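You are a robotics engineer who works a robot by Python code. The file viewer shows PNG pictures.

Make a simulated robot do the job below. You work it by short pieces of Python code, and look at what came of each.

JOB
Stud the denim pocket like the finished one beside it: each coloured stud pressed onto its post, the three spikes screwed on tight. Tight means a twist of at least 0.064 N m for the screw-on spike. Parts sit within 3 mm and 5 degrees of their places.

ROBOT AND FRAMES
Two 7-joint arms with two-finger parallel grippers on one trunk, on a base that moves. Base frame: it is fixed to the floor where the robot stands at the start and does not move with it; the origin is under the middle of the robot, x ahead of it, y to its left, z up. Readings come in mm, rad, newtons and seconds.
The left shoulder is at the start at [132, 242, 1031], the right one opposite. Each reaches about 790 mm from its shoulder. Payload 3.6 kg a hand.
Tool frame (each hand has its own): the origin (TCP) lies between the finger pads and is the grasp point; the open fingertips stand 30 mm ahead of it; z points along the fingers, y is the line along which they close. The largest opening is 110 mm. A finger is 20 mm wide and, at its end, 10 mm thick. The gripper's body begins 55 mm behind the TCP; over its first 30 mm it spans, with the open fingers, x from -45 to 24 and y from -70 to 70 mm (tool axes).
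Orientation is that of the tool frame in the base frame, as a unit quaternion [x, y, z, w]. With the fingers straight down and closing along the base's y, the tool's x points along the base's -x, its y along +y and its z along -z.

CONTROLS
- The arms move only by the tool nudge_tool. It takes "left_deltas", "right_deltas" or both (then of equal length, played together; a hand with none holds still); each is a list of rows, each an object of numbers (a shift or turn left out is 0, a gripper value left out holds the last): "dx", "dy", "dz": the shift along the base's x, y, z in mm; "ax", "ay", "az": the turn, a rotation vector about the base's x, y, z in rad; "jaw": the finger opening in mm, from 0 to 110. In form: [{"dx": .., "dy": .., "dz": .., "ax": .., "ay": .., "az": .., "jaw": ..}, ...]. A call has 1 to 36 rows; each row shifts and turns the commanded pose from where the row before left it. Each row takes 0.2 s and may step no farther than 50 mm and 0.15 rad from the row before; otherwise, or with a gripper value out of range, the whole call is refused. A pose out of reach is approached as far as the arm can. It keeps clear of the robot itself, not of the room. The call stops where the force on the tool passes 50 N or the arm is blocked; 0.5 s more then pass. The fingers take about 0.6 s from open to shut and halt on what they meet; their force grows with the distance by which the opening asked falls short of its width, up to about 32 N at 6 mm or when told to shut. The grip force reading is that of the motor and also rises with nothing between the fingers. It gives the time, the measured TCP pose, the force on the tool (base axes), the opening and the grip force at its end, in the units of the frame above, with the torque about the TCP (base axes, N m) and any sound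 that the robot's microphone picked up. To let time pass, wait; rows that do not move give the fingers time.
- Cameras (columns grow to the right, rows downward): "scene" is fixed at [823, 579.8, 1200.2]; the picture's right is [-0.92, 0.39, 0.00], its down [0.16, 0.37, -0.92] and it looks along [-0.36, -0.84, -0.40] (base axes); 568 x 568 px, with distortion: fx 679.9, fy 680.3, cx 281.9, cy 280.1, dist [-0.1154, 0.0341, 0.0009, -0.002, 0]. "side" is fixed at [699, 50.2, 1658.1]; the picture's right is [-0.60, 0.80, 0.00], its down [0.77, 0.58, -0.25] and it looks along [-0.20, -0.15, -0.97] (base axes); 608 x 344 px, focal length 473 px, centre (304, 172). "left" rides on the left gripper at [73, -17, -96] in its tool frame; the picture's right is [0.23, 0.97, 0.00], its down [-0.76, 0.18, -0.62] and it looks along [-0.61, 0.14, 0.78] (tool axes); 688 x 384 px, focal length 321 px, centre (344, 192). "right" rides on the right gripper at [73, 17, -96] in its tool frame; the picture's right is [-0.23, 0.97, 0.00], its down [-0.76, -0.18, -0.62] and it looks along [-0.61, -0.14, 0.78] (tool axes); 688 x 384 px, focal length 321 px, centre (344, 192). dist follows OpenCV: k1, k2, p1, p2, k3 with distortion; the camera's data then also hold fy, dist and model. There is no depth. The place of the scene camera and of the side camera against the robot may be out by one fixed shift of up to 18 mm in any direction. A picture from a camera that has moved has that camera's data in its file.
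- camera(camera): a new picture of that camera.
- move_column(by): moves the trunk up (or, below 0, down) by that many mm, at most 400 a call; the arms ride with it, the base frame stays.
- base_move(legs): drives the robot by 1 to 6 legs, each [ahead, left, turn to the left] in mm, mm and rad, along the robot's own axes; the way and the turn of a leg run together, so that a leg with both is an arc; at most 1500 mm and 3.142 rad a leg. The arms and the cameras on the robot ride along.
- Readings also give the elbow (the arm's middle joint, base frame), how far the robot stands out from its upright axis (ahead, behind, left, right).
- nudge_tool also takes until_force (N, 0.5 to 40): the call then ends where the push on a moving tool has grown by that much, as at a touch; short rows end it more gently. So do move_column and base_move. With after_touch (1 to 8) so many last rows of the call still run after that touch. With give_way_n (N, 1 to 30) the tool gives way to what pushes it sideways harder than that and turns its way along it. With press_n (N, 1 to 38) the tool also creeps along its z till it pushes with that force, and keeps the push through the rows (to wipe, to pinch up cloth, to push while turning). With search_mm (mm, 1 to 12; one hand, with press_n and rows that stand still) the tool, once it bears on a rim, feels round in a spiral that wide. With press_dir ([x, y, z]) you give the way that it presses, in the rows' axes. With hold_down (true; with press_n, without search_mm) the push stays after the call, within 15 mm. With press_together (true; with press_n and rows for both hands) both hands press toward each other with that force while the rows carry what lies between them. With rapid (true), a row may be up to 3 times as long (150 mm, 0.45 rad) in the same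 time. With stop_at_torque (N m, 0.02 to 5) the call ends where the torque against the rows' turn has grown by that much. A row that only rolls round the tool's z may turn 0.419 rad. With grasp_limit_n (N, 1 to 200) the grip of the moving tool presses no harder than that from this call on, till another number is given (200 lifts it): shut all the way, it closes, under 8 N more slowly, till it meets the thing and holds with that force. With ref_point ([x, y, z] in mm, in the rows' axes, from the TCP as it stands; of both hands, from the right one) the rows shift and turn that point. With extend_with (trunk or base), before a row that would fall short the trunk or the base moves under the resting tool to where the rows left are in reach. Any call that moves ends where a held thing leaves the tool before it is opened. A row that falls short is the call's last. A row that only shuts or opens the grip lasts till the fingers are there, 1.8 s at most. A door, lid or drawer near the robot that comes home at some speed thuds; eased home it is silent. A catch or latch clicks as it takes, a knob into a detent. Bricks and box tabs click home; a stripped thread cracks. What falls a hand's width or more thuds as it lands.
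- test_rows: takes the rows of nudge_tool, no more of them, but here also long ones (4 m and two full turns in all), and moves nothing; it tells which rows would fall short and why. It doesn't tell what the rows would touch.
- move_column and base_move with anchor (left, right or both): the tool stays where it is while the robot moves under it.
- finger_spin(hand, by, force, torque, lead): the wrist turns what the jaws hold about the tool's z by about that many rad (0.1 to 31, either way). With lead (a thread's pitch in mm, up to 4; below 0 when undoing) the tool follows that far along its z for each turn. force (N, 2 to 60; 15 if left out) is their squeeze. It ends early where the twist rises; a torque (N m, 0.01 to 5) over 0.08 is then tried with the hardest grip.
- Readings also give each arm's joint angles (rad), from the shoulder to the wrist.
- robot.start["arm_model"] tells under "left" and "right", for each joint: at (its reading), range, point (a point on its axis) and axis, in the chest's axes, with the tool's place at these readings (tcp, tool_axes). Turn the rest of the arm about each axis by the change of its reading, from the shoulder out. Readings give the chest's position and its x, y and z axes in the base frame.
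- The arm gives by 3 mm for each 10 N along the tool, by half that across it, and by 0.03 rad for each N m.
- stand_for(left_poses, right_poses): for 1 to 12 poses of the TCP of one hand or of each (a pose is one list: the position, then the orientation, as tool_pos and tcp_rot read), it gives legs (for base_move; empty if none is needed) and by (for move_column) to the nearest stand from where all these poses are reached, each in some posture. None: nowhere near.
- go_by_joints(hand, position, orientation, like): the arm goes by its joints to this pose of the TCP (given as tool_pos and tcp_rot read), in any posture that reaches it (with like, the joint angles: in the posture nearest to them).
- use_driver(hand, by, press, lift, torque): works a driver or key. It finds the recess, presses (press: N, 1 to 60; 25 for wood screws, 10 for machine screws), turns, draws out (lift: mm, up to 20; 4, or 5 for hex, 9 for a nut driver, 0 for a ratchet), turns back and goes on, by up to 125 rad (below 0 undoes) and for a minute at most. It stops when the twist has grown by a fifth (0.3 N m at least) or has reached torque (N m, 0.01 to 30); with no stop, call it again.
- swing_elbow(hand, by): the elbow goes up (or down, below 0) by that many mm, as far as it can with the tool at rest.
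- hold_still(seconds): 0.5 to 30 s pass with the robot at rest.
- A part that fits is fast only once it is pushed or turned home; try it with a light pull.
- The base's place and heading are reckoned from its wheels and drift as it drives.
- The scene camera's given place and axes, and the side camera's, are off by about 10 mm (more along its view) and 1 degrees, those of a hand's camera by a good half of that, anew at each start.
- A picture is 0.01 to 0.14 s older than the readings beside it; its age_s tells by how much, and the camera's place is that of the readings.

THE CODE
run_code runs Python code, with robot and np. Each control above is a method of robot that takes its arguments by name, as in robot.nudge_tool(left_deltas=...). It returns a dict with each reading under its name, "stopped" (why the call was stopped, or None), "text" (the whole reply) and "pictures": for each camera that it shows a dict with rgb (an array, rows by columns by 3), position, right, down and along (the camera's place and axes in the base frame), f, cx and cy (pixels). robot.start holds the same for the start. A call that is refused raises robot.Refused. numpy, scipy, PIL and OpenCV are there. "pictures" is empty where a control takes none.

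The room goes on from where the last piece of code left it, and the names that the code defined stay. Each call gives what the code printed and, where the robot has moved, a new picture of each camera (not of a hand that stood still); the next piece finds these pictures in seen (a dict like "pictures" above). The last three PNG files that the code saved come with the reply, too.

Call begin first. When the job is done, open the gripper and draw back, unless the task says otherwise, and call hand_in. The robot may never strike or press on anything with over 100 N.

Request:
begin()

```text
The code runs in /workdir/runs/start0.
time_s: 0.0
left_tool_pos: [535.2, 238.5, 1031.4]
left_tcp_rot: [-0.001, 1.0, 0.0, 0.0]
left_wrist_force: [0.2, -0.3, 0.8]
left_torque: [-0.03, 0.0, 0.01]
left_finger_gap: 110.0
left_finger_force: 0.2
left_joint angles: [2.398, 0.791, -1.66, 1.676, 2.779, -2.265, 1.733]
left_elbow: [342.2, 441.6, 1145.6]
right_tool_pos: [442.3, -135.3, 997.1]
right_tcp_rot: [0.0, 1.0, 0.0, -0.001]
right_wrist_force: [0.7, -0.7, -0.4]
right_torque: [0.0, -0.02, 0.02]
right_finger_gap: 109.7
right_finger_force: 0.0
right_joint angles: [2.445, 0.667, -1.67, 2.042, -1.705, 1.948, -2.416]
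right_elbow: [354.4, -411.8, 1166.3]
trunk travel left (down, up): [-150.0, 613.0]
robot x, y, heading: [4.1, 0.2, 0.003]
stands out: [588.0, 270.0, 511.0, 475.0]
chest position: [113.6, 0.6, 1037.7]
chest axes: [[0.9497, 0.0, -0.3132], [0.0, 1.0, 0.0], [0.3132, 0.0, 0.9497]]
at 0 s; pictures: scene, right, left, side
```

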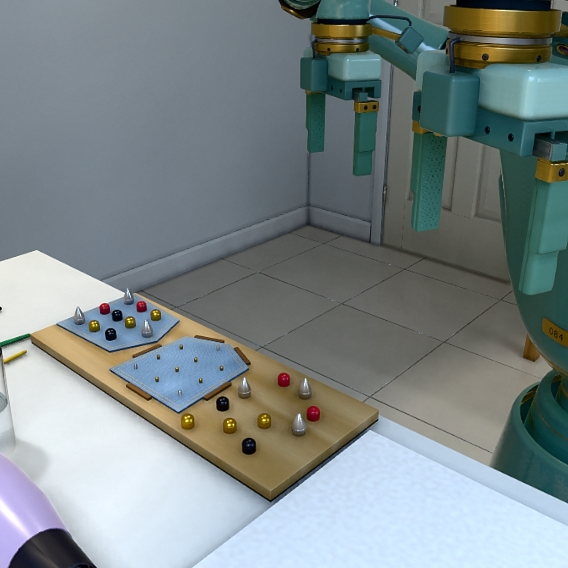

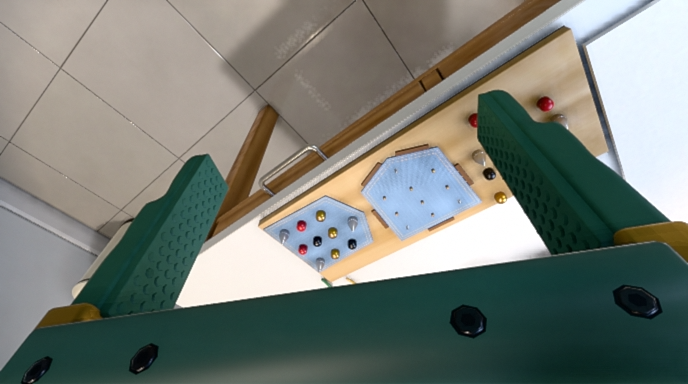

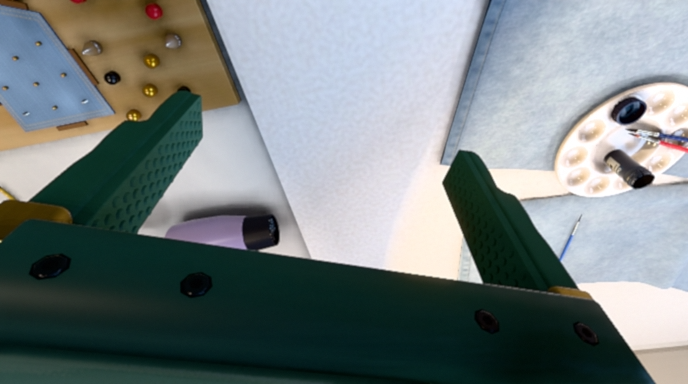

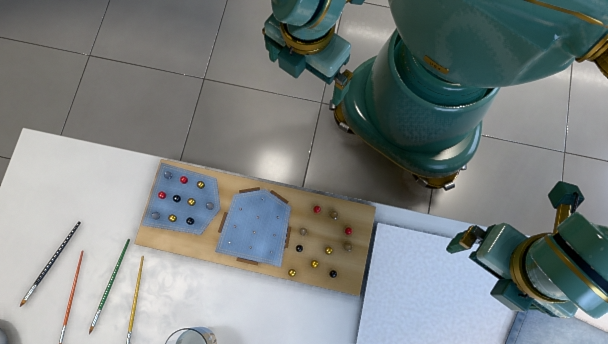

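```python
import numpy as np, cv2
from PIL import Image
S=robot.start
print(S.keys())
for k,p in S['pictures'].items():
    print(k,{a:(b if a!='rgb' else b.shape) for a,b in p.items()})
print(S['arm_model'])
def crop(p,box,s,name):
    im=Image.fromarray(p['rgb'] if isinstance(p,dict) else p).crop(box)
    im=im.resize((int(im.width*s),int(im.height*s)),Image.BICUBIC); im.save(name)
crop(S['pictures']['scene'],(20,270,400,510),3.5,'a.png')
crop(S['pictures']['side'],(120,140,400,310),4.5,'b.png')
crop(S['pictures']['right'],(240,60,620,290),3.5,'c.png')
```

```text
dict_keys(['stopped', 'text', 'time_s', 'left_tool_pos', 'left_tcp_rot', 'left_wrist_force', 'left_torque', 'left_finger_gap', 'left_finger_force', 'left_joint angles', 'left_elbow', 'right_tool_pos', 'right_tcp_rot', 'right_wrist_force', 'right_torque', 'right_finger_gap', 'right_finger_force', 'right_joint angles', 'right_elbow', 'trunk travel left (down, up)', 'robot x, y, heading', 'stands out', 'chest position', 'chest axes', 'pictures', 'arm_model'])
scene {'position': array([ 823. ,  579.8, 1200.2]), 'right': array([-0.9217,  0.3879,  0.    ]), 'down': array([ 0.1552,  0.3687, -0.9165]), 'along': array([-0.3555, -0.8447, -0.4001]), 'f': 679.9, 'cx': 281.9, 'cy': 280.1, 'fy': 680.3, 'dist': array([-0.1154,  0.0341,  0.0009, -0.002 ,  0.    ]), 'model': 'radial', 'age_s': 0.104, 'rgb': (568, 568, 3)}
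right {'position': array([ 370.3, -118.8, 1093.7]), 'right': array([ 2.272e-01,  9.739e-01, -7.000e-04]), 'down': array([ 0.7619, -0.1772,  0.6229]), 'along': array([ 0.6066, -0.1421, -0.7823]), 'f': 321.1, 'cx': 344.0, 'cy': 192.0, 'age_s': 0.039, 'rgb': (384, 688, 3)}
left {'position': array([ 461.8,  221.6, 1127.4]), 'right': array([-2.287e-01,  9.735e-01, -1.000e-04]), 'down': array([0.7605, 0.1788, 0.6243]), 'along': array([ 0.6077,  0.1426, -0.7812]), 'f': 321.1, 'cx': 344.0, 'cy': 192.0, 'age_s': 0.04, 'rgb': (384, 688, 3)}
side {'position': array([ 699. ,   50.2, 1658.1]), 'right': array([-0.6023,  0.7983,  0.    ]), 'down': array([ 0.7725,  0.5829, -0.2521]), 'along': array([-0.2012, -0.1518, -0.9677]), 'f': 472.6, 'cx': 304.0, 'cy': 172.0, 'age_s': 0.054, 'rgb': (344, 608, 3)}
{'left': {'at': [2.39843, 0.79081, -1.65981, 1.67482, 2.77822, -2.26614, 1.73346], 'range': [[-1.15192, 2.96706], [-0.40143, 2.56563], [-2.56563, 2.56563], [0.03491, 2.51327], [-2.86234, 2.86234], [-2.86234, 2.86234], [-3.00197, 3.00197]], 'point': [[19.2, 173.6, 0.1], [19.2, 241.7, 0.1], [63.7, 308.2, 48.6], [183.4, 443.0, 175.2], [244.2, 390.5, 229.0], [340.6, 239.6, 308.4], [357.8, 239.6, 256.1]], 'axis': [[0.0, -1.0, 0.0], [-0.7368, 0.0, 0.6761], [-0.4755, -0.7109, -0.5182], [0.6911, 0.0626, -0.7201], [-0.492, 0.7705, -0.4052], [-0.9684, 0.1395, 0.2068], [-0.3137, 0.0002, 0.9495]], 'slides': [False, False, False, False, False, False, False], 'tcp': [400.2, 239.6, 128.0], 'tool_axes': [[-0.9495, -0.0009, -0.3137], [-0.0008, 1.0, -0.0005], [0.3137, -0.0002, -0.9495]]}, 'right': {'at': [2.44556, 0.66672, -1.67011, 2.04256, -1.70501, 1.94849, -2.41606], 'range': [[-1.15192, 2.96706], [-0.40143, 2.56563], [-2.56563, 2.56563], [0.03491, 2.51327], [-2.86234, 2.86234], [-2.86234, 2.86234], [-3.00197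, 3.00197]], 'point': [[19.2, -173.7, 0.1], [19.2, -241.7, 0.1], [66.3, -299.6, 56.6], [190.0, -411.9, 200.3], [226.8, -327.5, 229.7], [264.1, -136.0, 247.3], [281.3, -136.1, 195.1]], 'axis': [[0.0, -1.0, 0.0], [0.7678, 0.0, -0.6407], [0.5035, -0.6184, 0.6034], [-0.7248, 0.0779, 0.6846], [0.1902, 0.9776, 0.0901], [-0.3892, 0.6477, -0.655], [0.3129, -0.0002, -0.9498]], 'slides': [False, False, False, False, False, False, False], 'tcp': [323.5, -136.1, 66.9], 'tool_axes': [[-0.9498, 0.0, -0.3129], [0.0, 1.0, -0.0002], [0.3129, -0.0002, -0.9498]]}}
at 0 s; pictures: a.png, b.png, c.png
```

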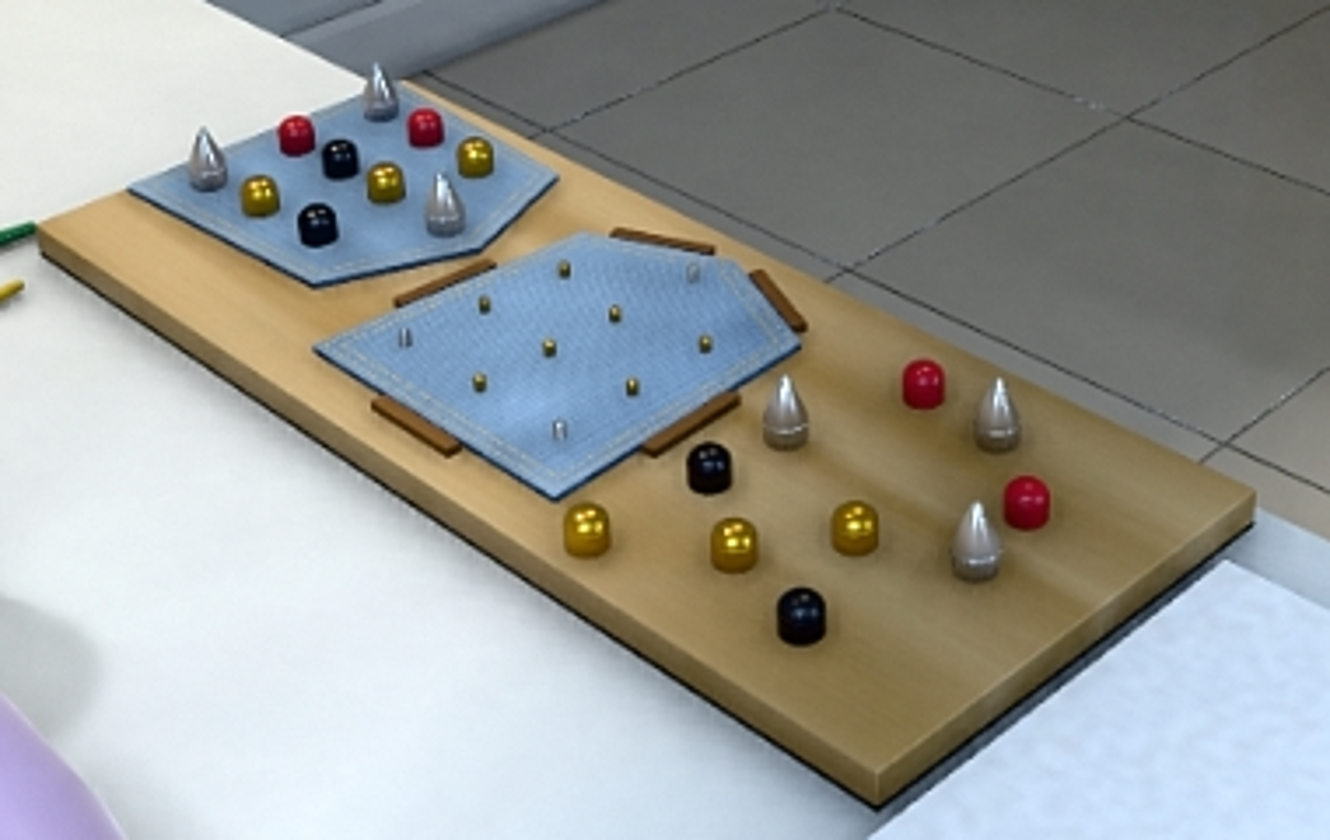

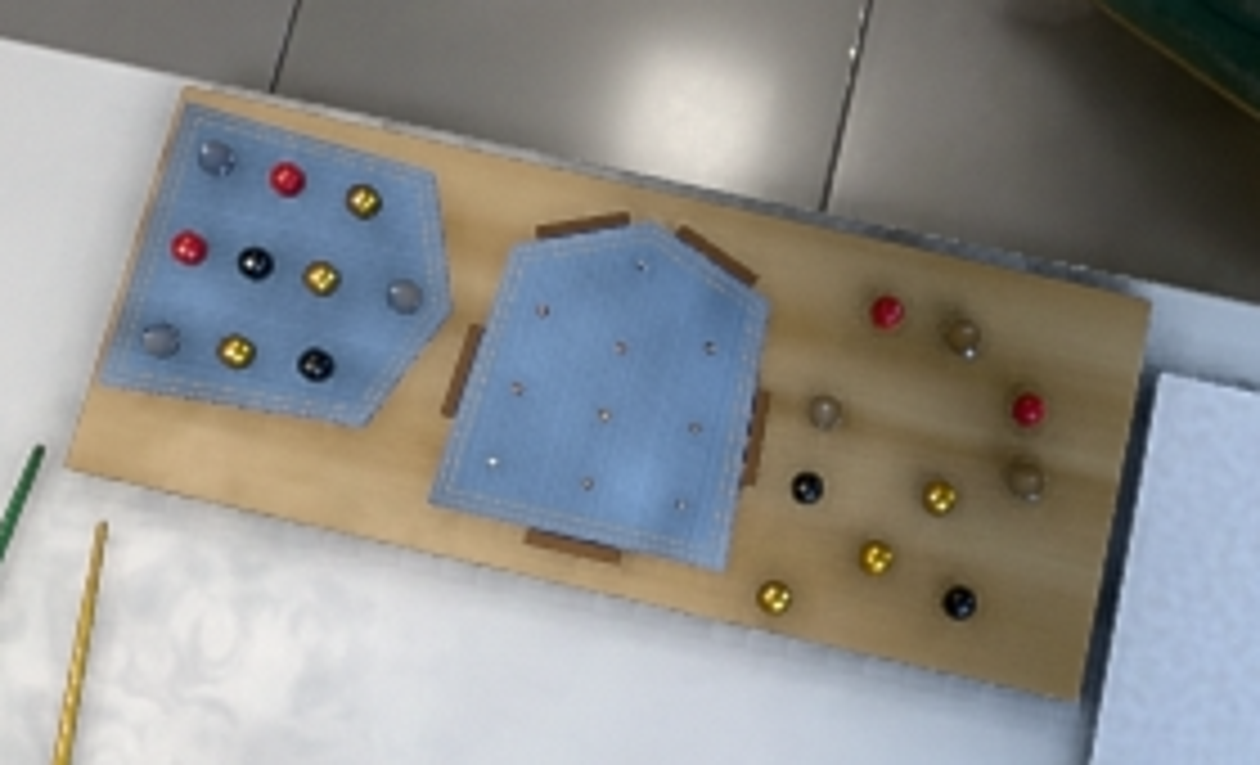

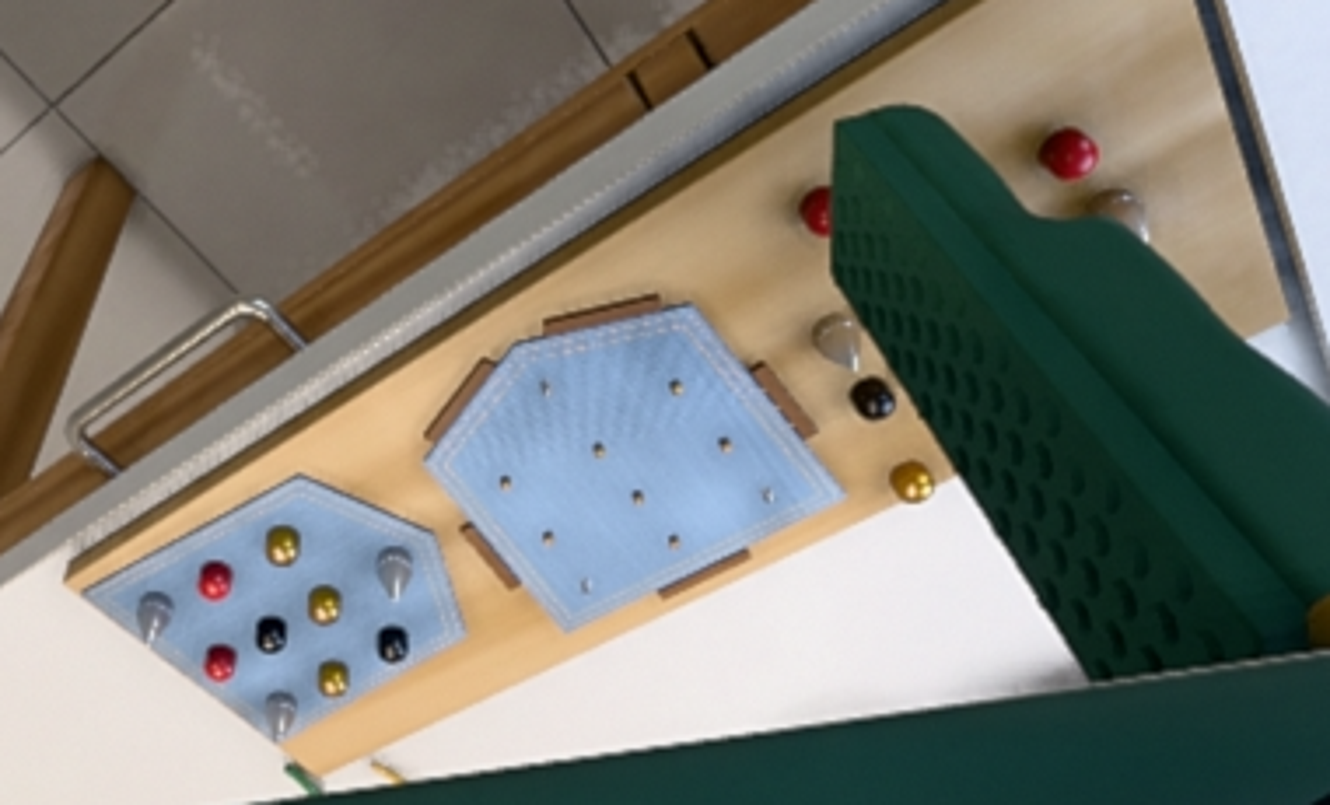

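```python
from scipy.spatial.transform import Rotation as Rot
def ray(p,u,v):
    if 'dist' in p:
        K=np.array([[p['f'],0,p['cx']],[0,p['fy'],p['cy']],[0,0,1]])
        x,y=cv2.undistortPoints(np.array([[[u,v]]],float),K,np.array(p['dist']))[0,0]
    else:
        x=(u-p['cx'])/p['f']; y=(v-p['cy'])/p['f']
    d=np.array(p['along'])+x*np.array(p['right'])+y*np.array(p['down'])
    return np.array(p['position'],float), d/np.linalg.norm(d)
def proj(p,X):
    d=np.array(X,float)-p['position']
    c=np.array([d@p['right'],d@p['down'],d@p['along']])
    if 'dist' in p:
        K=np.array([[p['f'],0,p['cx']],[0,p['fy'],p['cy']],[0,0,1]])
        return cv2.projectPoints(c[None],np.zeros(3),np.zeros(3),K,np.array(p['dist']))[0][0,0]
    return np.array([p['cx']+p['f']*c[0]/c[2],p['cy']+p['f']*c[1]/c[2]])
def tri(rs):
    A=np.zeros((3,3));b=np.zeros(3)
    for o,d in rs:
        M=np.eye(3)-np.outer(d,d);A+=M;b+=M@o
    X=np.linalg.solve(A,b)
    return X,[np.linalg.norm(np.cross(X-o,d)) for o,d in rs]
def onz(p,u,v,z):
    o,d=ray(p,u,v);return o+d*(z-o[2])/d[2]
P0=S['pictures']
sc=lambda x,y:ray(P0['scene'],20+x/3.5,270+y/3.5)
sd=lambda x,y:ray(P0['side'],120+x/4.5,140+y/4.5)
rt=lambda x,y:ray(P0['right'],240+x/3.5,60+y/3.5)
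posts={'S1':((405,338),(492,461),(586,585)),'R1':((484,304),(517,389),(548,539)),'G1':((564,270),(543,311),(505,483)),
'R2':((479,382),(588,484),(674,541)),'K1':((548,348),(604,414),(637,497)),'G2':((615,314),(620,348),(598,451)),'S2':((693,273),(642,265),(545,388)),
'S3':((560,429),(681,504),(768,495)),'G3':((631,386),(695,428),(725,445)),'K2':((705,344),(710,348),(676,388))}
np.set_printoptions(precision=2,suppress=True)
for k,(a,b,c) in posts.items():
    print(k,tri([sc(*a),sd(*b),rt(*c)]), tri([sc(*a),rt(*c)])[0])
loose={'r1':((923,383),(886,312)),'s1':((997,425),(962,337)),'r2':((1026,502),(1028,409)),'s2':((785,422),(824,411)),'s3':((976,552),(1024,480)),'k1':((709,467),(807,487)),'g1':((855,527),(939,497)),'g2':((733,544),(875,557)),'g3':((586,528),(773,597)),'k2':((801,616),(959,603))}
for k,(a,b) in loose.items():
    print(k,tri([sc(*a),sd(*b)]))
```

```text
S1 (array([ 706.81, -113.37,  782.59]), [np.float64(12.381722478397), np.float64(2.7627201466820304), np.float64(14.184722283975802)]) [ 706.85 -111.13  782.89]
R1 (array([ 677.41, -124.32,  783.61]), [np.float64(12.005317831203778), np.float64(2.1711065590911467), np.float64(13.607956653944717)]) [ 677.19 -122.59  783.94]
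G1 (array([ 645.62, -136.17,  784.27]), [np.float64(12.054876064631133), np.float64(2.1205024066479647), np.float64(13.656661500768852)]) [ 645.39 -134.49  784.61]
R2 (array([690.09, -77.18, 782.75]), [np.float64(12.093021205002916), np.float64(1.790030144120286), np.float64(13.423861365509651)]) [689.9  -75.81 783.01]
K1 (array([663.81, -89.48, 783.2 ]), [np.float64(11.786318545402734), np.float64(2.019342446955799), np.float64(13.289366789487723)]) [663.64 -87.92 783.49]
G2 (array([ 637.82, -101.22,  784.28]), [np.float64(11.212706378992847), np.float64(2.1277385878870305), np.float64(13.04196363562612)]) [637.19 -99.81 784.73]
S2 (array([ 605.04, -115.8 ,  785.89]), [np.float64(11.195146590860936), np.float64(1.7481209068326362), np.float64(12.737530402116253)]) [ 604.4  -114.74  786.33]
S3 (array([673.17, -41.93, 782.94]), [np.float64(10.948059438853509), np.float64(1.8971140248175502), np.float64(12.525828963103294)]) [672.74 -40.65 783.27]
G3 (array([645.31, -56.64, 783.71]), [np.float64(11.077490115410862), np.float64(1.6532886962448958), np.float64(12.516442132895882)]) [644.78 -55.65 784.05]
K2 (array([615.38, -72.06, 784.5 ]), [np.float64(10.586312200990438), np.float64(1.6370188328488726), np.float64(12.045205271244752)]) [614.75 -71.19 784.89]
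r1 (array([563.91, -24.25, 791.37]), [np.float64(2.4384785373846514), np.float64(2.4384785373845244)])
s1 (array([552.72,   7.09, 791.11]), [np.float64(1.754231197402474), np.float64(1.754231197402507)])
r2 (array([560.48,  45.92, 789.04]), [np.float64(2.125910002576315), np.float64(2.1259100025764326)])
s2 (array([612.3 , -20.08, 791.11]), [np.float64(2.8292531149096534), np.float64(2.829253114909872)])
s3 (array([584.32,  61.62, 787.95]), [np.float64(1.7012797210543582), np.float64(1.701279721054462)])
k1 (array([641.28,  -7.17, 789.78]), [np.float64(3.2322031921848664), np.float64(3.232203192184826)])
g1 (array([611.68,  37.89, 788.94]), [np.float64(2.6784618740525707), np.float64(2.6784618740526676)])
g2 (array([646.87,  31.45, 788.37]), [np.float64(3.1461433014158686), np.float64(3.146143301415651)])
g3 (array([684.37,   8.36, 789.01]), [np.float64(3.386330759423214), np.float64(3.386330759423285)])
k2 (array([640.43,  69.25, 787.1 ]), [np.float64(2.517324432931885), np.float64(2.5173244329319227)])
at 0 s; pictures: none, as the robot has not moved
```

```python
print('glass',onz(P0['side'],190,345,860), onz(P0['scene'],-15,440,765))
R0=Rot.from_quat([0,1,0,0])
def Ryaw(deg): return Rot.from_euler('z',deg,degrees=True)*R0
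last={'r':S}
def pose(h='right',r=None):
    r=r or last['r']
    return np.array(r[h+'_tool_pos'],float),Rot.from_quat(r[h+'_tcp_rot'])
def mkrows(dp,dr,step=30,astep=0.12,jaw=None,nmin=1):
    n=max(nmin,int(np.ceil(np.linalg.norm(dp)/step)),int(np.ceil(np.linalg.norm(dr)/astep)))
    rows=[]
    for i in range(n):
        d=dict(dx=float(dp[0]/n),dy=float(dp[1]/n),dz=float(dp[2]/n),ax=float(dr[0]/n),ay=float(dr[1]/n),az=float(dr[2]/n))
        if jaw is not None: d['jaw']=float(jaw)
        rows.append(d)
    return rows
def nudge(rows,h='right',**kw):
    r=robot.nudge_tool(**{h+'_deltas':rows},**kw); last['r']=r
    if r['stopped']: print('STOPPED:',r['stopped'])
    return r
def goto(p,R=None,h='right',jaw=None,step=30,astep=0.12,**kw):
    p0,Rc=pose(h)
    dr=(R*Rc.inv()).as_rotvec() if R is not None else np.zeros(3)
    return nudge(mkrows(np.array(p,float)-p0,dr,step,astep,jaw),h,**kw)
p0,Rc=pose()
print(robot.test_rows(right_deltas=mkrows(np.array([640,-90,890])-p0,np.zeros(3)))['text'])
r=goto([640,-90,890],Ryaw(0))
print(r['text']); print(r.keys()); print(r['right_tool_pos'],r['right_tcp_rot'])
```

```text
glass [869.82 -48.43 860.  ] [889.13 -71.68 765.  ]
every row is in reach
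time_s: 2.5
left_tool_pos: [535.3, 238.9, 1031.6]
left_tcp_rot: [-0.001, 1.0, 0.0, -0.001]
left_wrist_force: [0.8, 0.3, 0.1]
left_torque: [-0.01, 0.0, 0.02]
left_finger_gap: 110.0
left_finger_force: 0.1
left_joint angles: [2.4, 0.791, -1.66, 1.674, 2.78, -2.267, 1.733]
left_elbow: [342.2, 441.6, 1145.6]
right_tool_pos: [642.0, -90.1, 890.5]
right_tcp_rot: [0.0, 1.0, 0.0, -0.001]
right_wrist_force: [-0.1, 0.7, -0.6]
right_torque: [-0.04, 0.0, 0.0]
right_finger_gap: 109.7
right_finger_force: 0.1
right_joint angles: [2.143, 0.244, -1.855, 1.159, -1.806, 1.778, -2.831]
right_elbow: [433.3, -290.5, 1101.0]
right joints allow a turn about the tool's z of: [6.109, -0.175]
trunk travel left (down, up): [-150.0, 613.0]
robot x, y, heading: [4.1, 0.2, 0.003]
stands out: [694.0, 270.0, 511.0, 365.0]
chest position: [113.6, 0.7, 1037.7]
chest axes: [[0.9497, 0.0, -0.3132], [0.0, 1.0, -0.0001], [0.3132, 0.0001, 0.9497]]
dict_keys(['stopped', 'text', 'time_s', 'left_tool_pos', 'left_tcp_rot', 'left_wrist_force', 'left_torque', 'left_finger_gap', 'left_finger_force', 'left_joint angles', 'left_elbow', 'right_tool_pos', 'right_tcp_rot', 'right_wrist_force', 'right_torque', 'right_finger_gap', 'right_finger_force', 'right_joint angles', 'right_elbow', "right joints allow a turn about the tool's z of", 'trunk travel left (down, up)', 'robot x, y, heading', 'stands out', 'chest position', 'chest axes', 'pictures'])
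[642.0, -90.1, 890.5] [0.0, 1.0, 0.0, -0.001]
at 3 s; pictures: scene, right, side
```

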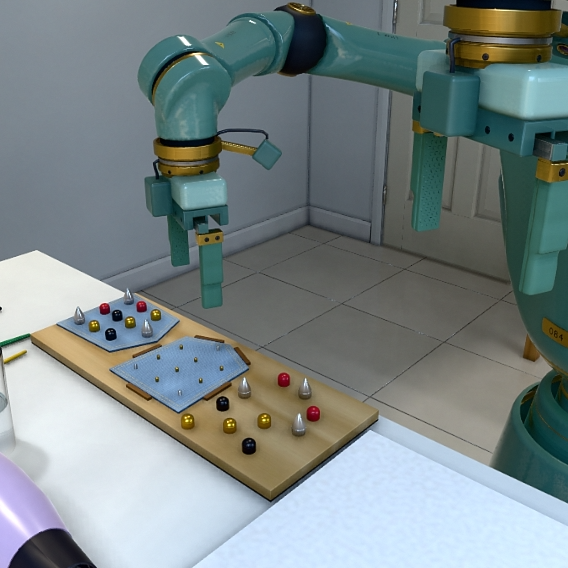

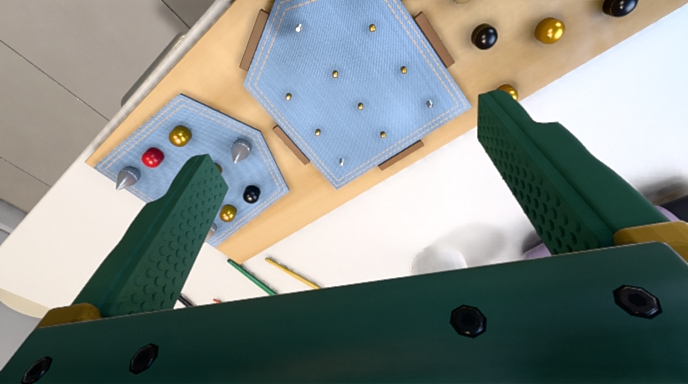

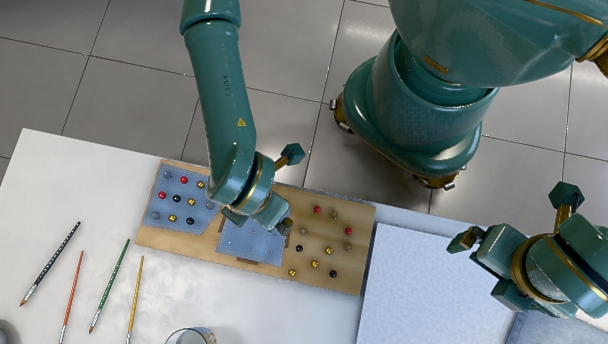

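```python
views=[]
def snap(h='right',store=True):
    r=robot.camera(camera=h)
    p=r['pictures'][h]
    if 'right_tool_pos' in r: last['r']=r
    p=dict(p); p['tcp'],p['R']=pose(h)
    if store: views.append(p)
    return p
r=robot.camera(camera='right'); print(r['text']); print(r.keys())
p=snap(); print(p['position'],p['right'],p['down'],p['along'])
ctr=np.array([655,-90])
def viewpose(yaw,z,back=25,side=0):
    R=Ryaw(yaw); t=np.array([ctr[0],ctr[1],z])+R.apply([back,side,0]); return t,R
for yaw,z,b,s in [(0,875,35,0),(-45,875,30,0),(-90,875,30,0),(-135,875,30,0),(-180,875,30,0)]:
    t,R=viewpose(yaw,z,b,s)
    r=goto(t,R); robot.hold_still(seconds=0.5)
    p=snap(); print(yaw,t,p['tcp'],last['r']['right_joint angles'])
Image.fromarray(np.vstack([np.hstack([v['rgb'] for v in views[i:i+2]]) for i in (0,2,4)])).save('a.png')
```

```text
taken
dict_keys(['stopped', 'text', 'taken', 'pictures'])
[569.6 -72.2 986.7] [ 0.23  0.97 -0.  ] [ 0.76 -0.18  0.62] [ 0.6  -0.14 -0.78]
0 [620. -90. 875.] [619.1 -89.2 876.9] [2.131, 0.305, -1.845, 1.316, -1.827, 1.731, -2.712]
-45 [633.79 -68.79 875.  ] [630.8 -69.5 875.2] [2.091, 0.223, -1.808, 1.194, -1.866, 1.772, -1.972]
-90 [655. -60. 875.] [656.6 -61.2 873.9] [2.054, 0.133, -1.782, 0.988, -1.897, 1.82, -1.309]
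-135 [676.21 -68.79 875.  ] [674.6 -66.4 875.4] [2.033, 0.075, -1.768, 0.822, -1.937, 1.871, -0.656]
-180 [685. -90. 875.] [686.5 -90.6 875.1] [2.0, 0.12, -1.688, 0.81, -2.044, 1.915, 0.059]
at 13 s; pictures: scene, right, side, a.png
```

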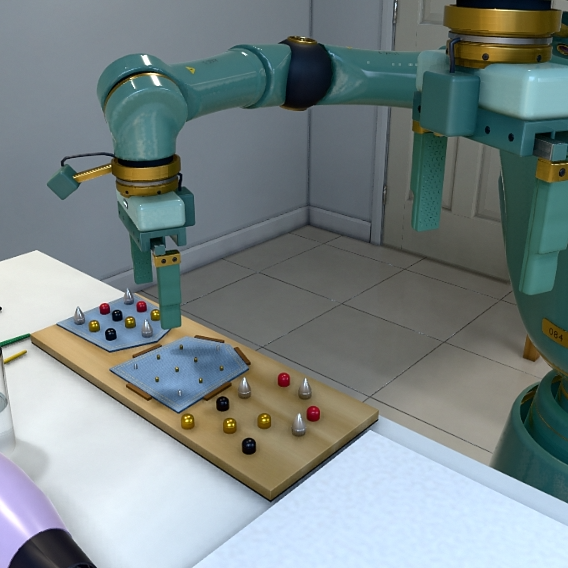

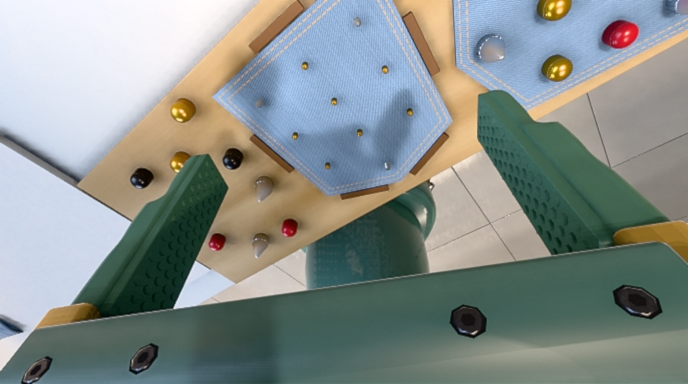

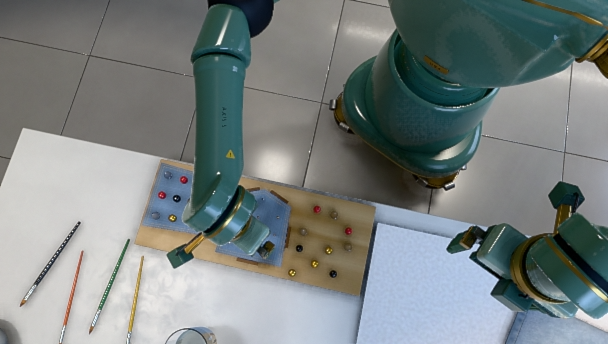

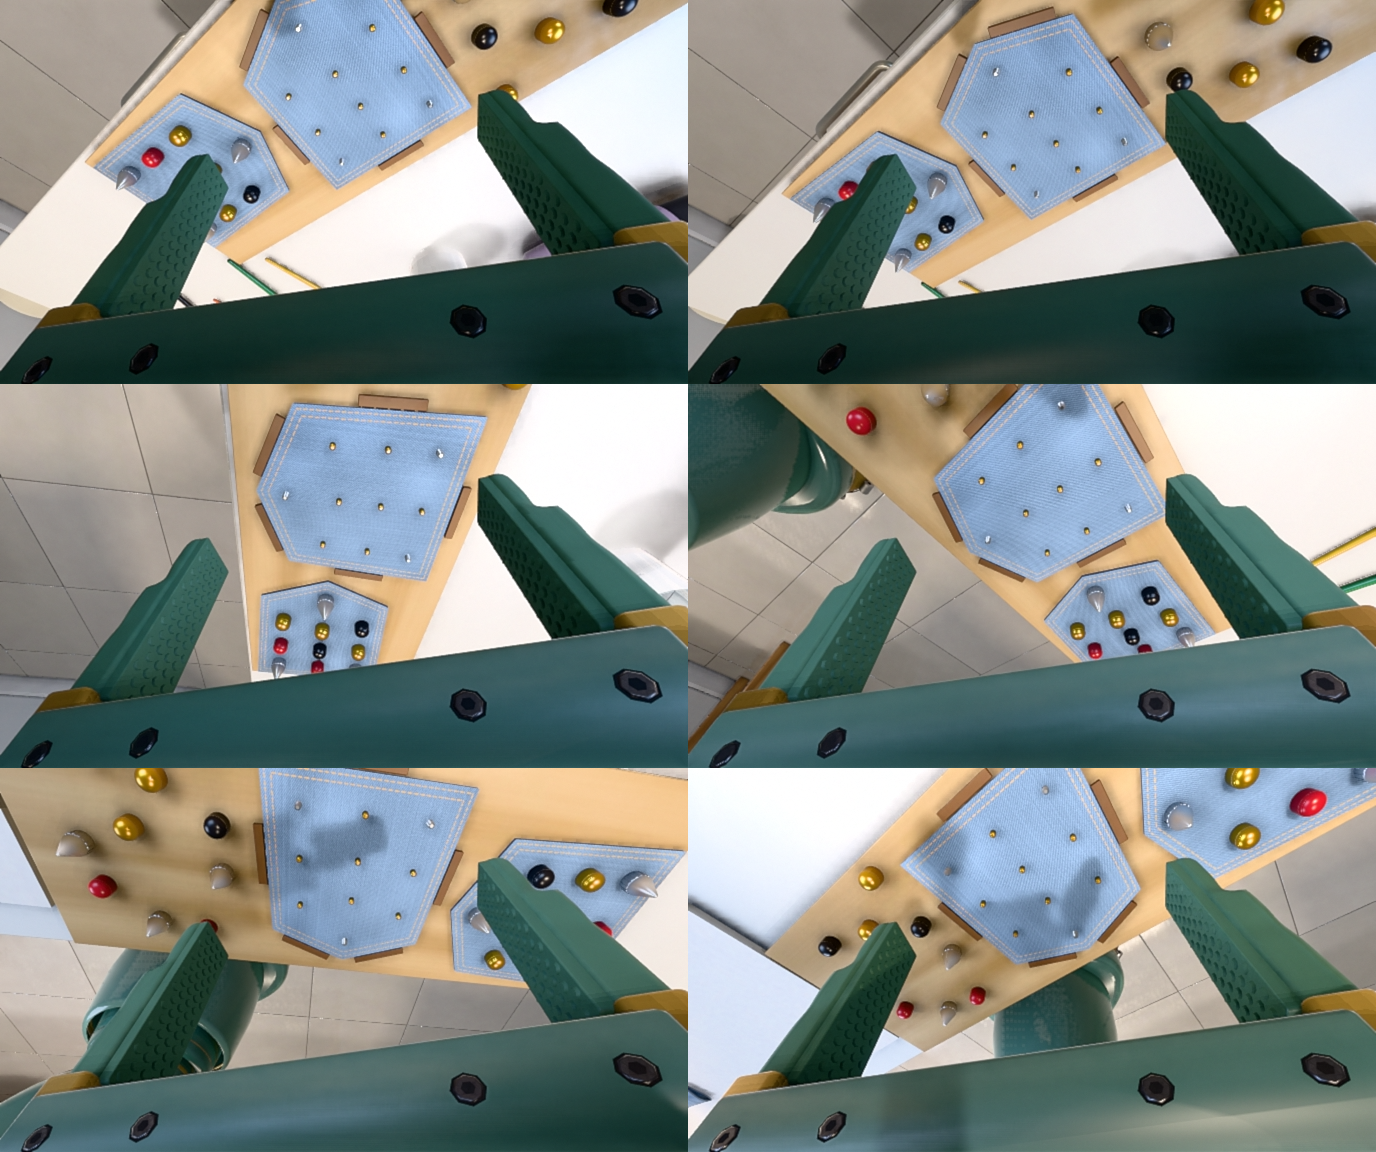

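```python
from scipy.optimize import least_squares
# nominal mount from the start picture
def camR(p): 
    M=np.array([p['right'],p['down'],p['along']]).T
    U,_,Vt=np.linalg.svd(M); return U@Vt
for v in views:
    print(v['R'].inv().apply(v['position']-v['tcp']), (v['R'].inv()*Rot.from_matrix(camR(v))).as_rotvec(degrees=True))
gold=['R1','G1','R2','K1','G2','G3','K2']
man=[{'R1':(318,132),'G1':(289,97),'R2':(383,135),'K1':(360,106),'G2':(335,74),'G3':(404,70),'K2':(372,28)},
{'R1':(325,167),'G1':(297,134),'R2':(390,169),'K1':(368,143),'G2':(343,114),'G3':(411,110),'K2':(381,72)},
{'R1':(367,168),'G1':(323,161),'R2':(422,128),'K1':(380,123),'G2':(339,118),'G3':(388,66),'K2':(332,62)},
{'R1':(399,147),'G1':(359,168),'R2':(410,78),'K1':(372,105),'G2':(337,129),'G3':(332,61),'K2':(294,97)},
{'R1':(413,105),'G1':(398,148),'R2':(365,47),'K1':(358,93),'G2':(351,133),'G3':(299,91),'K2':(300,137)},
{'R1':(385,69),'G1':(409,112),'R2':(305,65),'K1':(334,101),'G2':(360,133),'G3':(295,136),'K2':(328,166)}]
def postblob(img,u,v,w=8):
    u0,v0=int(round(u)),int(round(v))
    if u0<w or v0<w or u0>img.shape[1]-w-1 or v0>img.shape[0]-w-1: return None
    a=img[v0-w:v0+w+1,u0-w:u0+w+1].astype(float)
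    s=(a[...,0]+a[...,1])/2-a[...,2]
    s=s/(a.mean(2)+40)
    bg=np.median(np.r_[s[0],s[-1],s[:,0],s[:,-1]])
    wt=np.clip((s-bg-0.08)/0.25,0,1)
    yy,xx=np.mgrid[-w:w+1,-w:w+1]
    return np.array([u0+(wt*xx).sum()/wt.sum(),v0+(wt*yy).sum()/wt.sum()])
obs=[]
for i,m in enumerate(man):
    for k,(u,v) in m.items():
        c=postblob(views[i]['rgb'],u,v); obs.append((i,k,c))
tiles=[]
for i in range(6):
    row=[]
    for (j,k,c) in obs:
        if j!=i: continue
        u0,v0=int(round(c[0])),int(round(c[1]))
        t=cv2.resize(views[i]['rgb'][v0-10:v0+11,u0-10:u0+11],None,fx=8,fy=8,interpolation=cv2.INTER_CUBIC)
        cv2.drawMarker(t,(int((c[0]-u0+10.5)*8),int((c[1]-v0+10.5)*8)),(255,0,0),cv2.MARKER_CROSS,10,1)
        row.append(t)
    tiles.append(np.hstack(row))
Image.fromarray(np.vstack(tiles)).save('a.png')
def corr(p,c):
    Rc=camR(p); q=dict(p)
    q['position']=p['position']+Rc@c[:3]
    R2=Rc@Rot.from_rotvec(c[3:6]).as_matrix()
    q['right'],q['down'],q['along']=R2.T
    if len(c)>6: q['f']=p['f']*(1+c[6])
    q['cx']=p['cx']-0.5;q['cy']=p['cy']-0.5
    return q
def BA(obs,names,X0,nf=False):
    nc=7 if nf else 6
    def res(x):
        c=x[:nc];X=dict(zip(names,x[nc:].reshape(-1,3)))
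        cs={i:corr(views[i],c) for i in set(o[0] for o in obs)}
        return np.r_[np.concatenate([proj(cs[i],X[k])-uv for i,k,uv in obs]),c[:3]/6*0.3,c[3:6]/0.012*0.3]
    s=least_squares(res,np.r_[np.zeros(nc),np.array(X0).ravel()],x_scale='jac')
    cov=np.linalg.inv(s.jac.T@s.jac)*np.mean(s.fun**2)
    return s.x[:nc],dict(zip(names,s.x[nc:].reshape(-1,3))),s.fun[:-6].reshape(-1,2),np.sqrt(np.diag(cov))
X0=[tri([ray(views[i],*c) for i,kk,c in obs if kk==k])[0] for k in gold]
for nf in (False,True):
    c,X,rs,sd_=BA(obs,gold,X0,nf)
    print(c[:3],np.degrees(c[3:6]),c[6:]*100,rs.std(0),sd_[:10]);print(X)
    print(rs.reshape(6,7,2).mean(1))
```

```text
[ 72.59  17.9  -96.06] [-27.38 -34.53  98.8 ]
[ 71.9  15.8 -95.4] [-27.2  -34.51  98.75]
[ 70.97  17.71 -93.72] [-27.36 -34.58  98.59]
[ 74.6   17.52 -96.48] [-27.65 -34.42  98.48]
[ 72.81  19.83 -95.06] [-27.4  -34.45  98.62]
[ 72.83  16.26 -95.26] [-27.63 -34.54  98.47]
[-6.06  9.42 -1.04] [-0.42  2.22 -1.28] [] [0.86 0.67] [ 2.7   7.95  9.9   0.01  0.01  0.01  0.49  0.51 12.68  0.51]
{'R1': array([ 685.35, -116.8 ,  779.96]), 'G1': array([ 654.66, -130.28,  779.62]), 'R2': array([696.51, -69.45, 780.13]), 'K1': array([671.17, -82.43, 779.67]), 'G2': array([645.77, -95.38, 779.36]), 'G3': array([651.69, -50.69, 779.2 ]), 'K2': array([622.86, -67.65, 778.9 ])}
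[[ 0.13  0.09]
 [ 0.65 -0.01]
 [ 0.33  0.3 ]
 [-0.53  0.91]
 [-1.55 -0.03]
 [ 0.98 -1.24]]
[-6.41  8.75 -3.08] [-0.22  2.27 -1.31] [1.93] [0.86 0.68] [ 2.81  8.02 10.46  0.01  0.01  0.01  0.03  0.49  0.51 13.2 ]
{'R1': array([ 685.36, -116.79,  777.64]), 'G1': array([ 654.69, -130.23,  777.39]), 'R2': array([696.55, -69.45, 777.71]), 'K1': array([671.16, -82.44, 777.41]), 'G2': array([645.76, -95.4 , 777.14]), 'G3': array([651.64, -50.67, 776.89]), 'K2': array([622.78, -67.68, 776.54])}
[[ 0.13  0.08]
 [ 0.65 -0.03]
 [ 0.32  0.3 ]
 [-0.5   0.93]
 [-1.56 -0.04]
 [ 0.96 -1.24]]
at 13 s; pictures: a.png
```

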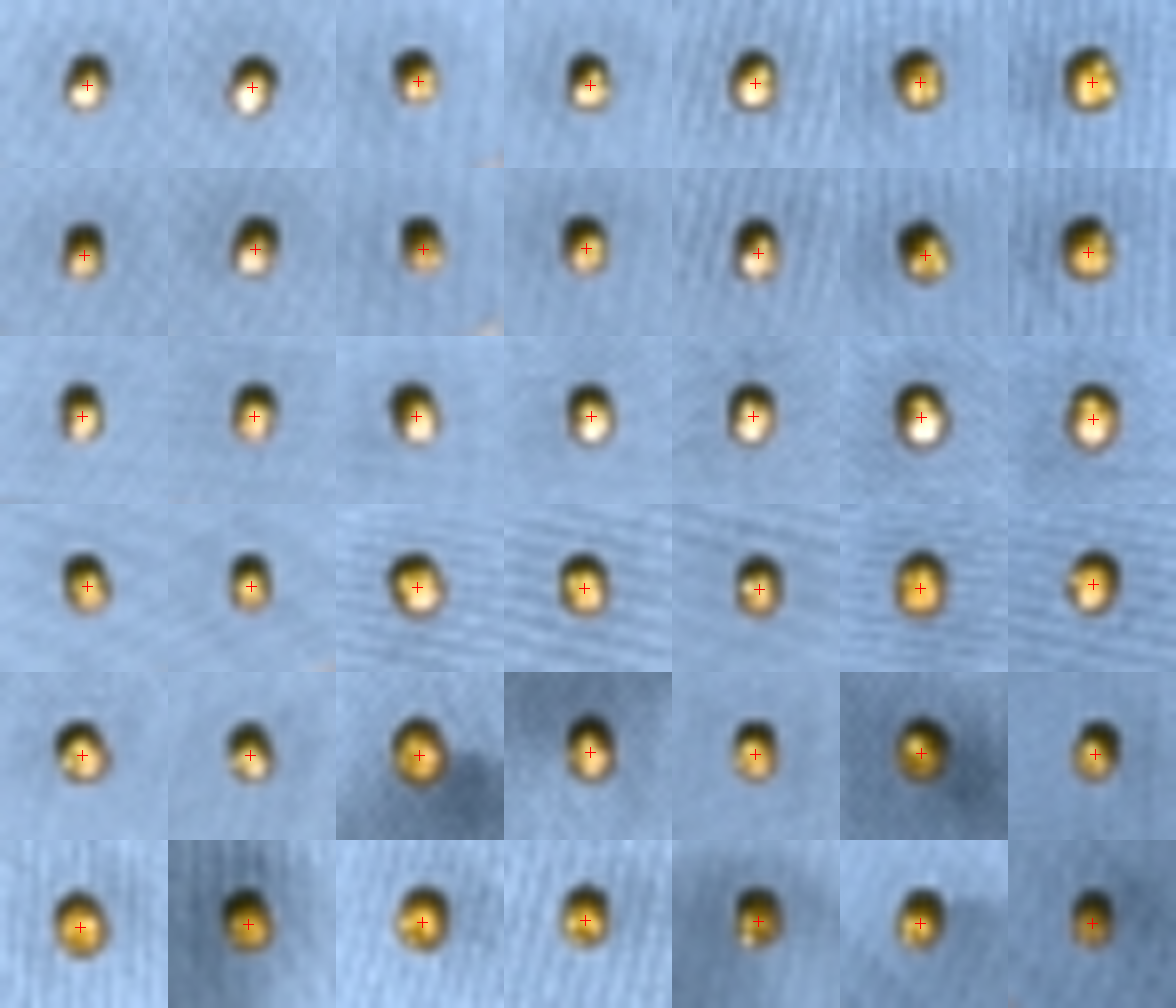

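```python
def rep(r):
    print(r['time_s'],r['right_tool_pos'],r['right_tcp_rot'],r['right_wrist_force'],r['right_torque'],r['right_joint angles'],r['robot x, y, heading'],r['chest position'])
def meas():
    p=robot.camera(camera='right')['pictures']['right']
    cs=np.array([postblob(p['rgb'],*man[5][k]) for k in gold])
    print('  cam',p['position'],np.round(p['along']*1000,1),np.round(p['right']*1000,1),cs.mean(0))
for i in range(2):
    r=robot.hold_still(seconds=0.5); rep(r); meas()
for i in range(3):
    r=nudge([{'dz':0}]); rep(r); meas()
for d in (2,-2,2,-2):
    r=nudge([{'dx':d}]); rep(r); meas()
    r=robot.hold_still(seconds=0.5); rep(r); meas()
print(r['text'])
```

```text
13.6 [686.5, -90.3, 874.8] [1.0, 0.004, 0.001, 0.003] [-0.8, 0.2, -0.1] [0.02, 0.02, 0.01] [2.0, 0.12, -1.688, 0.81, -2.044, 1.915, 0.058] [4.1, 0.2, 0.003] [114.7, -0.5, 1035.5]
  cam [ 759.2 -105.9  970.6] [-608.9  131.  -782.4] [-218.1 -975.9    6.4] [344.81 111.88]
14.1 [686.5, -90.3, 874.8] [1.0, 0.004, 0.001, 0.003] [0.6, -0.2, -0.5] [0.0, -0.01, 0.0] [2.0, 0.12, -1.688, 0.81, -2.044, 1.915, 0.058] [4.1, 0.2, 0.003] [114.7, -0.5, 1035.5]
  cam [ 759.2 -105.9  970.6] [-609.   131.  -782.4] [-218.2 -975.9    6.4] [344.79 111.89]
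14.3 [686.5, -90.3, 874.8] [1.0, 0.004, 0.001, 0.003] [0.6, -0.8, 0.4] [0.03, 0.04, -0.04] [2.0, 0.12, -1.688, 0.81, -2.044, 1.915, 0.058] [4.1, 0.2, 0.003] [114.7, -0.5, 1035.5]
  cam [ 759.2 -105.9  970.6] [-609.   131.1 -782.3] [-218.2 -975.9    6.4] [344.79 111.88]
14.6 [686.5, -90.4, 874.8] [1.0, 0.004, 0.001, 0.003] [0.1, 0.4, 0.5] [0.01, -0.01, -0.01] [2.0, 0.12, -1.688, 0.81, -2.044, 1.915, 0.058] [4.1, 0.2, 0.003] [114.7, -0.5, 1035.5]
  cam [ 759.2 -105.9  970.6] [-609.   131.  -782.4] [-218.2 -975.9    6.4] [344.76 111.89]
14.9 [686.5, -90.4, 874.8] [1.0, 0.004, 0.001, 0.003] [-0.1, -0.2, 1.1] [-0.02, 0.02, -0.01] [2.0, 0.12, -1.688, 0.81, -2.044, 1.915, 0.058] [4.1, 0.2, 0.003] [114.7, -0.5, 1035.5]
  cam [ 759.2 -105.9  970.6] [-609.   131.1 -782.3] [-218.2 -975.9    6.4] [344.75 111.9 ]
15.4 [688.5, -92.3, 874.0] [1.0, 0.004, 0.001, 0.003] [-0.6, 0.4, -0.1] [0.02, 0.0, 0.0] [1.997, 0.113, -1.689, 0.792, -2.042, 1.913, 0.049] [4.1, 0.2, 0.003] [114.8, -0.4, 1035.5]
  cam [ 761.2 -108.2  970.1] [-607.1  132.6 -783.5] [-219.7 -975.5    5.2] [344.96 114.6 ]
15.9 [688.4, -92.3, 874.0] [1.0, 0.004, 0.001, 0.003] [-0.1, 0.2, 0.6] [-0.02, 0.01, -0.01] [1.997, 0.113, -1.689, 0.794, -2.042, 1.913, 0.049] [4.1, 0.2, 0.003] [114.7, -0.5, 1035.5]
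  cam [ 761.1 -108.2  970.2] [-606.8  132.3 -783.7] [-219.4 -975.6    5.2] [344.89 114.69]
16.4 [686.4, -91.1, 874.4] [1.0, 0.003, 0.001, 0.003] [-0.3, 0.1, 0.4] [0.02, 0.01, 0.02] [1.998, 0.122, -1.688, 0.813, -2.044, 1.913, 0.059] [4.1, 0.2, 0.003] [114.7, -0.6, 1035.5]
  cam [ 759.8 -108.1  969.4] [-606.8  133.  -783.7] [-221.2 -975.2    5.8] [343.99 112.56]
16.9 [686.4, -91.0, 874.5] [1.0, 0.004, 0.001, 0.003] [-0.3, 0.2, 0.4] [0.05, -0.03, 0.02] [1.998, 0.122, -1.688, 0.812, -2.044, 1.913, 0.059] [4.1, 0.2, 0.003] [114.7, -0.5, 1035.5]
  cam [ 759.9 -107.9  969.4] [-607.2  132.8 -783.4] [-220.9 -975.2    5.8] [344.22 112.47]
17.6 [687.6, -92.3, 874.7] [1.0, 0.004, 0.001, 0.003] [0.2, 0.9, 0.4] [0.0, 0.0, 0.0] [1.998, 0.112, -1.689, 0.789, -2.042, 1.915, 0.045] [4.1, 0.2, 0.003] [114.7, -0.5, 1035.5]
  cam [ 762.  -108.   969.8] [-606.5  133.3 -783.8] [-218.5 -975.8    3.2] [344.79 114.76]
18.1 [687.7, -92.3, 874.8] [1.0, 0.004, 0.001, 0.003] [-0.1, 0.4, -0.8] [0.0, -0.02, 0.02] [1.998, 0.112, -1.689, 0.791, -2.042, 1.915, 0.045] [4.1, 0.2, 0.003] [114.7, -0.5, 1035.5]
  cam [ 762.  -107.9  969.9] [-606.1  133.  -784.2] [-218.3 -975.9    3.3] [345.   114.75]
18.7 [687.5, -92.6, 874.6] [1.0, 0.004, 0.001, 0.003] [0.5, 0.8, -0.6] [0.0, -0.01, -0.01] [1.998, 0.12, -1.688, 0.808, -2.044, 1.911, 0.058] [4.1, 0.2, 0.003] [114.8, -0.5, 1035.5]
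  cam [ 760.8 -108.2  969.2] [-606.6  132.4 -783.9] [-219.8 -975.6    5.4] [344.18 113.42]
19.2 [687.2, -92.3, 875.0] [1.0, 0.004, 0.001, 0.003] [-0.2, 0.7, -0.6] [-0.02, -0.02, 0.02] [1.998, 0.12, -1.688, 0.81, -2.044, 1.913, 0.058] [4.1, 0.2, 0.003] [114.7, -0.5, 1035.5]
  cam [ 760.5 -107.9  969.5] [-606.7  132.4 -783.9] [-219.8 -975.6    5.4] [344.55 112.62]
time_s: 19.2
left_tool_pos: [534.7, 240.4, 1032.1]
left_tcp_rot: [-0.001, 1.0, 0.0, -0.001]
left_wrist_force: [-0.3, 0.3, 0.3]
left_mean force: [-0.07, 0.43, -0.15]
left_torque: [0.02, 0.02, 0.01]
left_finger_gap: 110.0
left_finger_force: 0.0
left_joint angles: [2.402, 0.791, -1.662, 1.674, 2.782, -2.269, 1.733]
left_elbow: [341.0, 445.4, 1146.6]
right_tool_pos: [687.2, -92.3, 875.0]
right_tcp_rot: [1.0, 0.004, 0.001, 0.003]
right_wrist_force: [-0.2, 0.7, -0.6]
right_mean force: [0.06, 0.31, -0.12]
right_torque: [-0.02, -0.02, 0.02]
right_finger_gap: 109.7
right_finger_force: 0.0
right_joint angles: [1.998, 0.12, -1.688, 0.81, -2.044, 1.913, 0.058]
right_elbow: [443.5, -250.3, 1061.9]
trunk travel left (down, up): [-150.0, 613.0]
robot x, y, heading: [4.1, 0.2, 0.003]
stands out: [787.0, 270.0, 512.0, 321.0]
chest position: [114.7, -0.5, 1035.5]
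chest axes: [[0.9494, 0.0, -0.314], [0.0, 1.0, -0.0001], [0.314, 0.0001, 0.9494]]
at 19 s; pictures: scene, side
```

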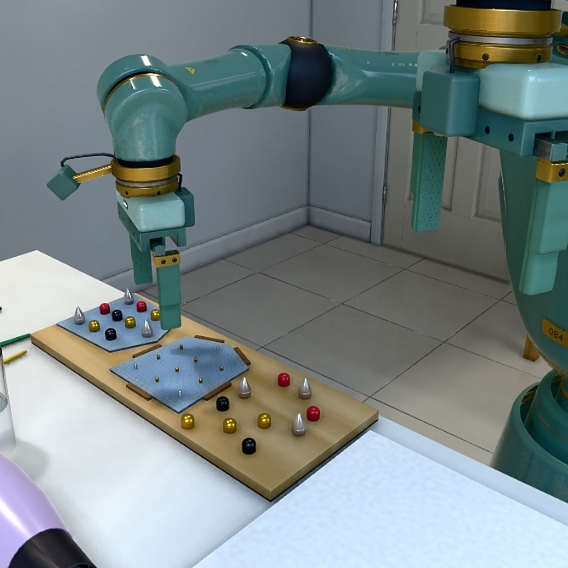

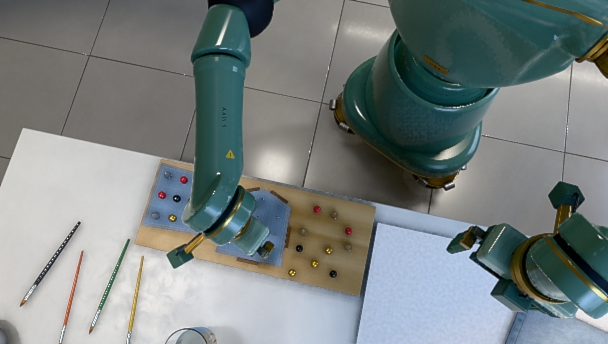

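```python
fj={}
for j in (110,70,40,14,0):
    r=nudge([{'jaw':j}]); r=robot.hold_still(seconds=0.5); last['r']=r
    fj[j]=(r['right_finger_gap'],snap(store=False)); print(j,r['right_finger_gap'],r['right_finger_force'])
    if j==14: sc14=robot.camera(camera='scene')['pictures']['scene']
def grid(img,box,s,step=10):
    x0,y0,x1,y1=box
    t=cv2.resize(np.ascontiguousarray(img[y0:y1,x0:x1]),None,fx=s,fy=s,interpolation=cv2.INTER_CUBIC)
    for x in range((x0//step+1)*step,x1,step):
        X=int((x-x0+0.5)*s); cv2.line(t,(X,0),(X,8),(255,255,0),1); cv2.putText(t,str(x),(X-12,20),0,0.35,(255,0,0),1)
    for y in range((y0//step+1)*step,y1,step):
        Y=int((y-y0+0.5)*s); cv2.line(t,(0,Y),(8,Y),(255,255,0),1); cv2.putText(t,str(y),(10,Y+4),0,0.35,(255,0,0),1)
    return t
Image.fromarray(np.vstack([grid(fj[j][1]['rgb'],(180,80,520,200),4) for j in (110,40,14)])).save('a.png')
Image.fromarray(grid(sc14['rgb'],(90,190,230,350),6)).save('b.png')
```

```text
110 109.7 0.0
70 70.1 0.0
40 39.9 0.0
14 13.9 0.0
0 0.0 25.3
at 25 s; pictures: scene, right, side, a.png, b.png
```

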